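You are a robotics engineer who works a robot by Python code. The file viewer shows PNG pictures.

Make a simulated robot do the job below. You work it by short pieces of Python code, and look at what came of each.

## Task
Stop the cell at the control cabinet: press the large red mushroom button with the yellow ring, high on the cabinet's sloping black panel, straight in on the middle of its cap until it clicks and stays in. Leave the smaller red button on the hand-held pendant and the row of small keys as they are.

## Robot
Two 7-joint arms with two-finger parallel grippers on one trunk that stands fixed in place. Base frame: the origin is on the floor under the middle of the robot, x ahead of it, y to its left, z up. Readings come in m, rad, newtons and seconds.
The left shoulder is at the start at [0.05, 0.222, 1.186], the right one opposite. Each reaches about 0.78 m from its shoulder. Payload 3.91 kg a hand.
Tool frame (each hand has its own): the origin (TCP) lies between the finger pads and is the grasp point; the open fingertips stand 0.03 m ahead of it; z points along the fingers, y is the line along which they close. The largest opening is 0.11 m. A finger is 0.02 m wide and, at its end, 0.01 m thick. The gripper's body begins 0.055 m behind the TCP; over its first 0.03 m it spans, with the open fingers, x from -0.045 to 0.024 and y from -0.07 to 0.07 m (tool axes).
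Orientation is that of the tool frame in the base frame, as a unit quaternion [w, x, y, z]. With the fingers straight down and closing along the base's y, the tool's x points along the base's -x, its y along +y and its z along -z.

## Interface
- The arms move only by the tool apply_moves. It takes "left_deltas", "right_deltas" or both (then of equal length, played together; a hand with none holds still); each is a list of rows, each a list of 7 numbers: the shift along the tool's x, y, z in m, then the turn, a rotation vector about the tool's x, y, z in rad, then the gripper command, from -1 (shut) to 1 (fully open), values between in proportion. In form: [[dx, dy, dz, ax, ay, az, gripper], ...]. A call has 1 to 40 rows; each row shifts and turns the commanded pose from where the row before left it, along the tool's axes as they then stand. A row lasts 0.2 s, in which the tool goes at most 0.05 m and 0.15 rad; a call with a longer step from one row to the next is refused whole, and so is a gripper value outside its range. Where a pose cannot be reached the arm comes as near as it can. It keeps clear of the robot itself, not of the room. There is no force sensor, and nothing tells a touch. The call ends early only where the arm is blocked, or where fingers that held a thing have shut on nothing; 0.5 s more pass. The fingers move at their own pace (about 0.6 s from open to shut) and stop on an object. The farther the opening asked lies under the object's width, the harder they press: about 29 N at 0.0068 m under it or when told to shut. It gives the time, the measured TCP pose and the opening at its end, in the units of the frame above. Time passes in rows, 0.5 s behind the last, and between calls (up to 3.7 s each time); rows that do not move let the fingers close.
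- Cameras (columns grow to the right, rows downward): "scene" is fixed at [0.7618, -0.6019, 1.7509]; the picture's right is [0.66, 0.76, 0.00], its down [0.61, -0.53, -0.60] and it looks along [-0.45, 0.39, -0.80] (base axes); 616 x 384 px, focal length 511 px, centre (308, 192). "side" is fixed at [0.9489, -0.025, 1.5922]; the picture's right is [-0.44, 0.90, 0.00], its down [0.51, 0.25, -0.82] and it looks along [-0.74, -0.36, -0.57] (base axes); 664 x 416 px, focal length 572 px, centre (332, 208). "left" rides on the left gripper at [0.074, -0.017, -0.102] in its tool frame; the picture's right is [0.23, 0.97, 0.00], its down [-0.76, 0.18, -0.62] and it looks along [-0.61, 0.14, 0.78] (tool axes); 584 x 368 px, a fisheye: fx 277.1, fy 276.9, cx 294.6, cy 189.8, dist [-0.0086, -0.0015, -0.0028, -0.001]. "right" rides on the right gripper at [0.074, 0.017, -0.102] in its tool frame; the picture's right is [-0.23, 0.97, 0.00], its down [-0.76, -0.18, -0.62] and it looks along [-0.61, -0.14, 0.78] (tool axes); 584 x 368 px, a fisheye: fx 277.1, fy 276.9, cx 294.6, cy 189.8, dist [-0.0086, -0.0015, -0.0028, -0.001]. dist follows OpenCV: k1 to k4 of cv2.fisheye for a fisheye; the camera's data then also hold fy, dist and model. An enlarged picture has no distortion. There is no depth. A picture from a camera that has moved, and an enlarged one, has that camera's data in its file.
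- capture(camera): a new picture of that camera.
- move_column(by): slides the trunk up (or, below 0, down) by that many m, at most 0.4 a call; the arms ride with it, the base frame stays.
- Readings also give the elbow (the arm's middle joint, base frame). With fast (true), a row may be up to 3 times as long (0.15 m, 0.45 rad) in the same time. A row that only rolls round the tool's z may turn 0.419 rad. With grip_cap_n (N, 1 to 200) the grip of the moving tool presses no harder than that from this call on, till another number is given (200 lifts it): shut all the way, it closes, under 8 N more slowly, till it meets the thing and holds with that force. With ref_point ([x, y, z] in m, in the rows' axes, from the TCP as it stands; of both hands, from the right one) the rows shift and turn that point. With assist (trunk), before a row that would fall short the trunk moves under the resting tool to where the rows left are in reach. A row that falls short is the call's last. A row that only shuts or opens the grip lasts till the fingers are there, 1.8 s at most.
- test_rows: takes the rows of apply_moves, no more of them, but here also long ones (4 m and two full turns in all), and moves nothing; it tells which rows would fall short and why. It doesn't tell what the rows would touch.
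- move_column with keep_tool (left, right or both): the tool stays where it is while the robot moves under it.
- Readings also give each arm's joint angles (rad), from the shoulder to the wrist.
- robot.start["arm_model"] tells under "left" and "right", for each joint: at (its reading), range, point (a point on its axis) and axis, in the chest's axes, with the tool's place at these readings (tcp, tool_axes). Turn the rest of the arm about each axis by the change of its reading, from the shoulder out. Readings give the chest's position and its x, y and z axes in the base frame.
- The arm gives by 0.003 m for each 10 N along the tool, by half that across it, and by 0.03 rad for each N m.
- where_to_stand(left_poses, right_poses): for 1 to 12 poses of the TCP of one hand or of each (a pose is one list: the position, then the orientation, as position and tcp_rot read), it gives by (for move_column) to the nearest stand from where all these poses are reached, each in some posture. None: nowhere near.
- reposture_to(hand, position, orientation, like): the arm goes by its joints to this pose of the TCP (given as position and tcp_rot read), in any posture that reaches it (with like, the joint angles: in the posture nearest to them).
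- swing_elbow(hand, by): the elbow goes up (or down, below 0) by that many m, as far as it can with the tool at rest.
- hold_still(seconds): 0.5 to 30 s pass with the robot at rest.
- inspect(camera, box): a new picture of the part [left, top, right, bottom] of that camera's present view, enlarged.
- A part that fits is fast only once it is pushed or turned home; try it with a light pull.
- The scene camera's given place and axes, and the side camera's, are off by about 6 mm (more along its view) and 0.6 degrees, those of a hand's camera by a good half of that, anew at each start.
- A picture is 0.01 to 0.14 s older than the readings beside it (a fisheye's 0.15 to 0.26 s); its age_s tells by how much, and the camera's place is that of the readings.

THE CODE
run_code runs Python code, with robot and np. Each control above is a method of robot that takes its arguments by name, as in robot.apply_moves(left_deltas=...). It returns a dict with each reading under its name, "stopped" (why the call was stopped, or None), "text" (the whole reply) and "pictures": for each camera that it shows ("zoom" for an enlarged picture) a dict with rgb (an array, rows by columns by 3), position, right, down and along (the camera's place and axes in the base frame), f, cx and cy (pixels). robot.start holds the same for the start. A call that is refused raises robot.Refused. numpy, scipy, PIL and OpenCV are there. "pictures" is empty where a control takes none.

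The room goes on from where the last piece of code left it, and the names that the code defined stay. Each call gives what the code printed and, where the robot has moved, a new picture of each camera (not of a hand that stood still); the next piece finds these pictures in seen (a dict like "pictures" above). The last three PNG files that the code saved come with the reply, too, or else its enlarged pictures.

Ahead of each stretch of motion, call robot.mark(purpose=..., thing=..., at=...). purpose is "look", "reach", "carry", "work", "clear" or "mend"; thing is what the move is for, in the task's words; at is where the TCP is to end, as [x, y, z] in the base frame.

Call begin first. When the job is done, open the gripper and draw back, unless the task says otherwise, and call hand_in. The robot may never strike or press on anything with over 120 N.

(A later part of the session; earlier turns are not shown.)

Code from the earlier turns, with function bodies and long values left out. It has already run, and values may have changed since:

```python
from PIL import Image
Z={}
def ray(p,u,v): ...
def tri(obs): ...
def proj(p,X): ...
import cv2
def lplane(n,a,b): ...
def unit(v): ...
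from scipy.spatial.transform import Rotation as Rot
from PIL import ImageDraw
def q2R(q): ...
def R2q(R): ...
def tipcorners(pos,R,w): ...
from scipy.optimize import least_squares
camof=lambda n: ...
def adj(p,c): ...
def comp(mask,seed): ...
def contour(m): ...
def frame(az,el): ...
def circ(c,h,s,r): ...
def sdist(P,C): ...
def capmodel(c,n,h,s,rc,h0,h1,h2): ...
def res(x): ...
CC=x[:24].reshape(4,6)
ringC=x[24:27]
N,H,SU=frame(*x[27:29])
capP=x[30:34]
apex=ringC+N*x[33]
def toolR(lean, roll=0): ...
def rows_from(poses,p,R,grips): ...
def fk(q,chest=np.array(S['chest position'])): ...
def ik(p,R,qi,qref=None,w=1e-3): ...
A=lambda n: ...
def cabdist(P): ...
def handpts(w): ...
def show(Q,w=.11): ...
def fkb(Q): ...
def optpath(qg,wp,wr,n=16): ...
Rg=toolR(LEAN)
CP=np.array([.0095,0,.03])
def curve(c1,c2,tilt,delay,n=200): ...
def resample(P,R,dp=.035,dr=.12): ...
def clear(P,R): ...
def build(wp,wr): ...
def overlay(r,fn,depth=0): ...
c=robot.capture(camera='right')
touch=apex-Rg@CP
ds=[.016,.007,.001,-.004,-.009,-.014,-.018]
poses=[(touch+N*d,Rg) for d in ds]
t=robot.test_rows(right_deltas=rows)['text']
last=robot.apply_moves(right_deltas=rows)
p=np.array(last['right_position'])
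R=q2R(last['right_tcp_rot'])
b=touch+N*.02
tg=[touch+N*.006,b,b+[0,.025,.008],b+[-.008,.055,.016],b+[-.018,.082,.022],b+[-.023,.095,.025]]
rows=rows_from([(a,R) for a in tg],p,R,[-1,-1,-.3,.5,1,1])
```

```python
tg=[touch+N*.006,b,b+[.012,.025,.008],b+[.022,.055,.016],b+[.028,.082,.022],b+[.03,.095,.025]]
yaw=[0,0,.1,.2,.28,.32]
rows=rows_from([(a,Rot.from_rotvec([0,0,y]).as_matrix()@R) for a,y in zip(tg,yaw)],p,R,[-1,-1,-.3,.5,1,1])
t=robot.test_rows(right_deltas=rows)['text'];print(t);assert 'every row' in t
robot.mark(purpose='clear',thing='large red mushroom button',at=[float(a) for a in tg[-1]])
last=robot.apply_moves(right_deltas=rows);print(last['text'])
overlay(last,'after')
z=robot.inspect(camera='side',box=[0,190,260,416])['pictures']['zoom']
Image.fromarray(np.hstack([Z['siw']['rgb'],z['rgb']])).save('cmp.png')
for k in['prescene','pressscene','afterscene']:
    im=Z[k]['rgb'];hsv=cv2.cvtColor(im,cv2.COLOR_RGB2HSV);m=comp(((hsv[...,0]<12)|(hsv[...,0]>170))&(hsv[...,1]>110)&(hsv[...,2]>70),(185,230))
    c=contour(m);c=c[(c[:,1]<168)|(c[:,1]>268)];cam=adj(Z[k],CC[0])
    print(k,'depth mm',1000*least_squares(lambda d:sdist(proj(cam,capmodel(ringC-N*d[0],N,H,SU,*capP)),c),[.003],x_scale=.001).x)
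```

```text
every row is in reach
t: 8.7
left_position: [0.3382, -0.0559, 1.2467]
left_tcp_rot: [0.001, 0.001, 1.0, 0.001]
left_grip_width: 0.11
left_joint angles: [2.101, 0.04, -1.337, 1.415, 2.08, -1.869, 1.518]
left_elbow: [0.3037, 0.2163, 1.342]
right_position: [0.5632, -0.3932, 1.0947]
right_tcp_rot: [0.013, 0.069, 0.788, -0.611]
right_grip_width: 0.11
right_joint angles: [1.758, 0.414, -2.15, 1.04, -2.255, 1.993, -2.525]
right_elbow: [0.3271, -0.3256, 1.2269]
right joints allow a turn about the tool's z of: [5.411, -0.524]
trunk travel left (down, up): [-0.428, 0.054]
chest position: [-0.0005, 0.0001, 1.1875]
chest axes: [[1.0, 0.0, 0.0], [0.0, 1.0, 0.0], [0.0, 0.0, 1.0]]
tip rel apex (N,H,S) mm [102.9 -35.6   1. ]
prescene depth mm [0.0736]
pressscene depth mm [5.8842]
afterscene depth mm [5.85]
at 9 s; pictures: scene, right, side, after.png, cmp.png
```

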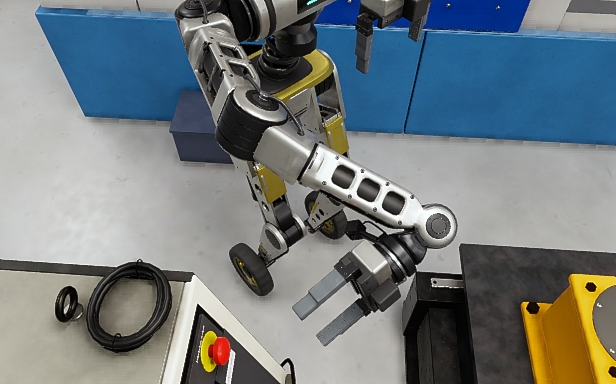

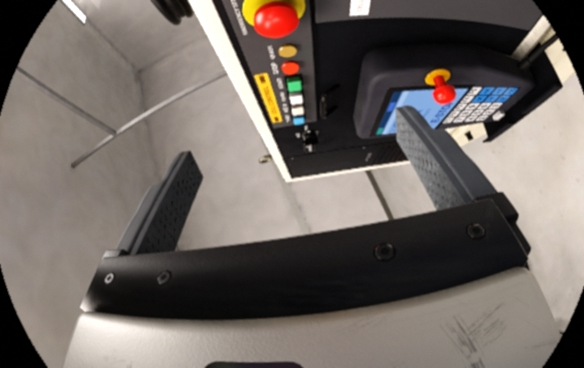

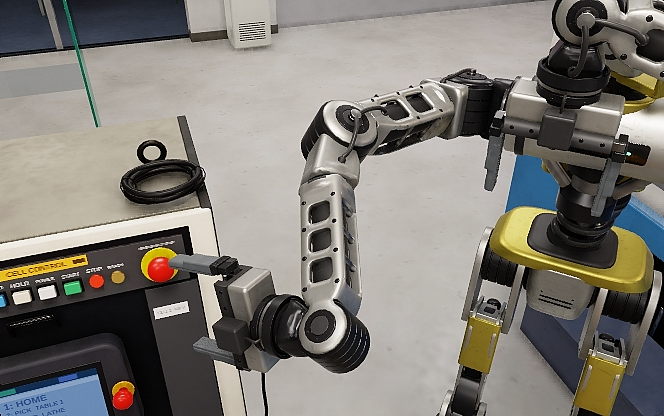

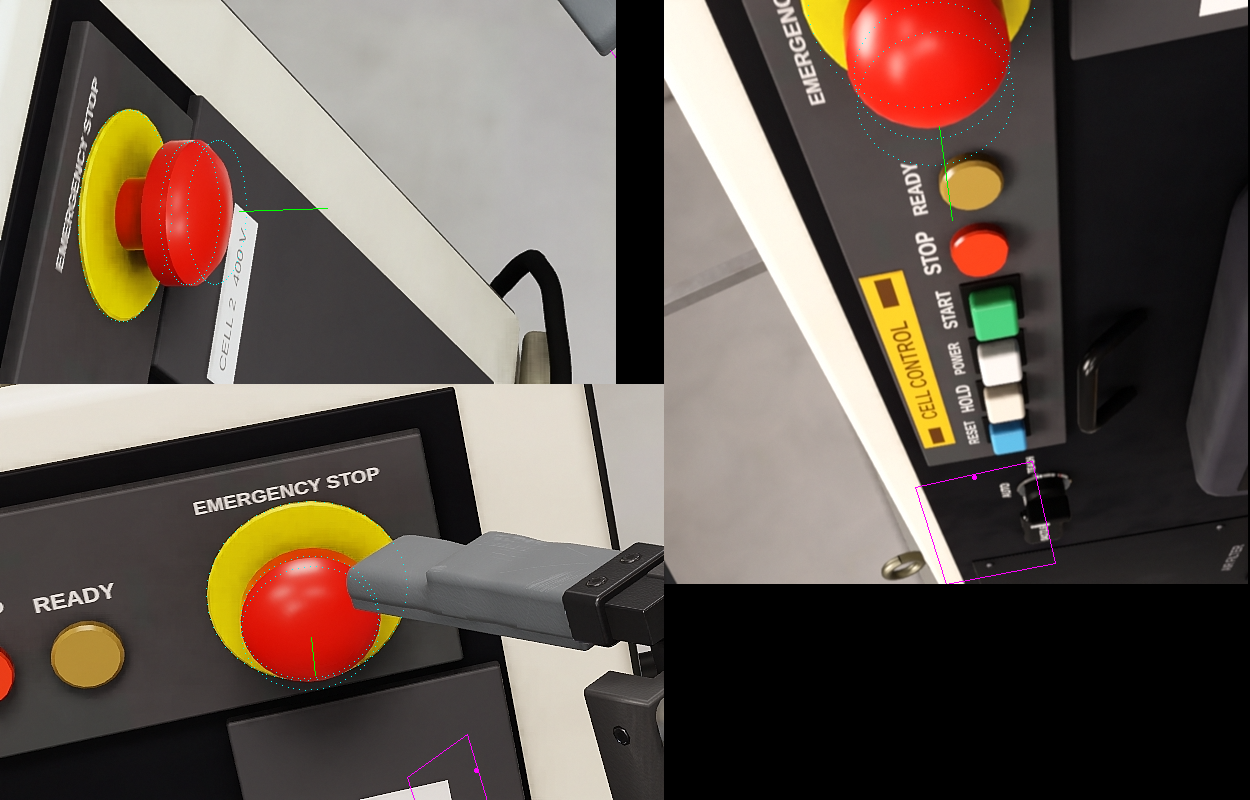

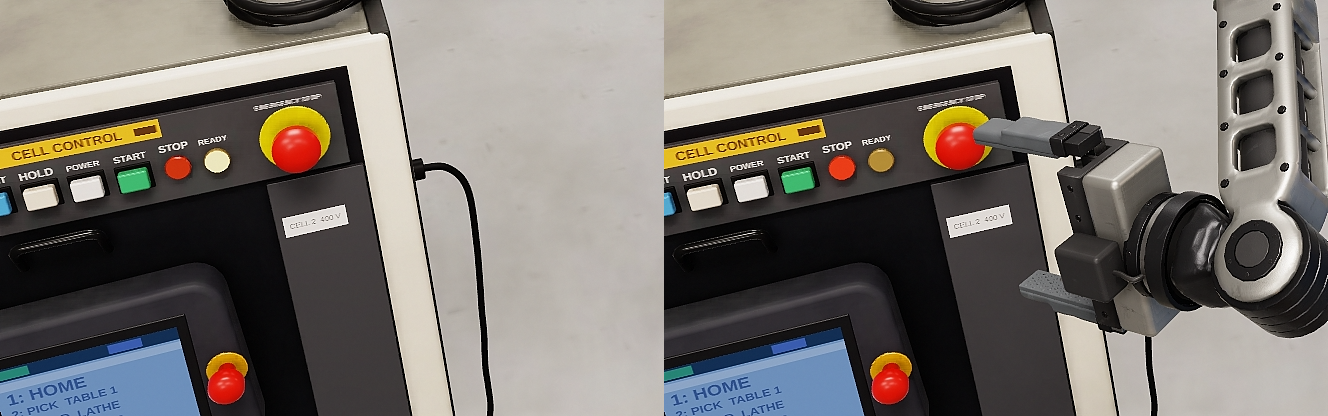

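Request:
hand_in()

```text
Handed in.
```

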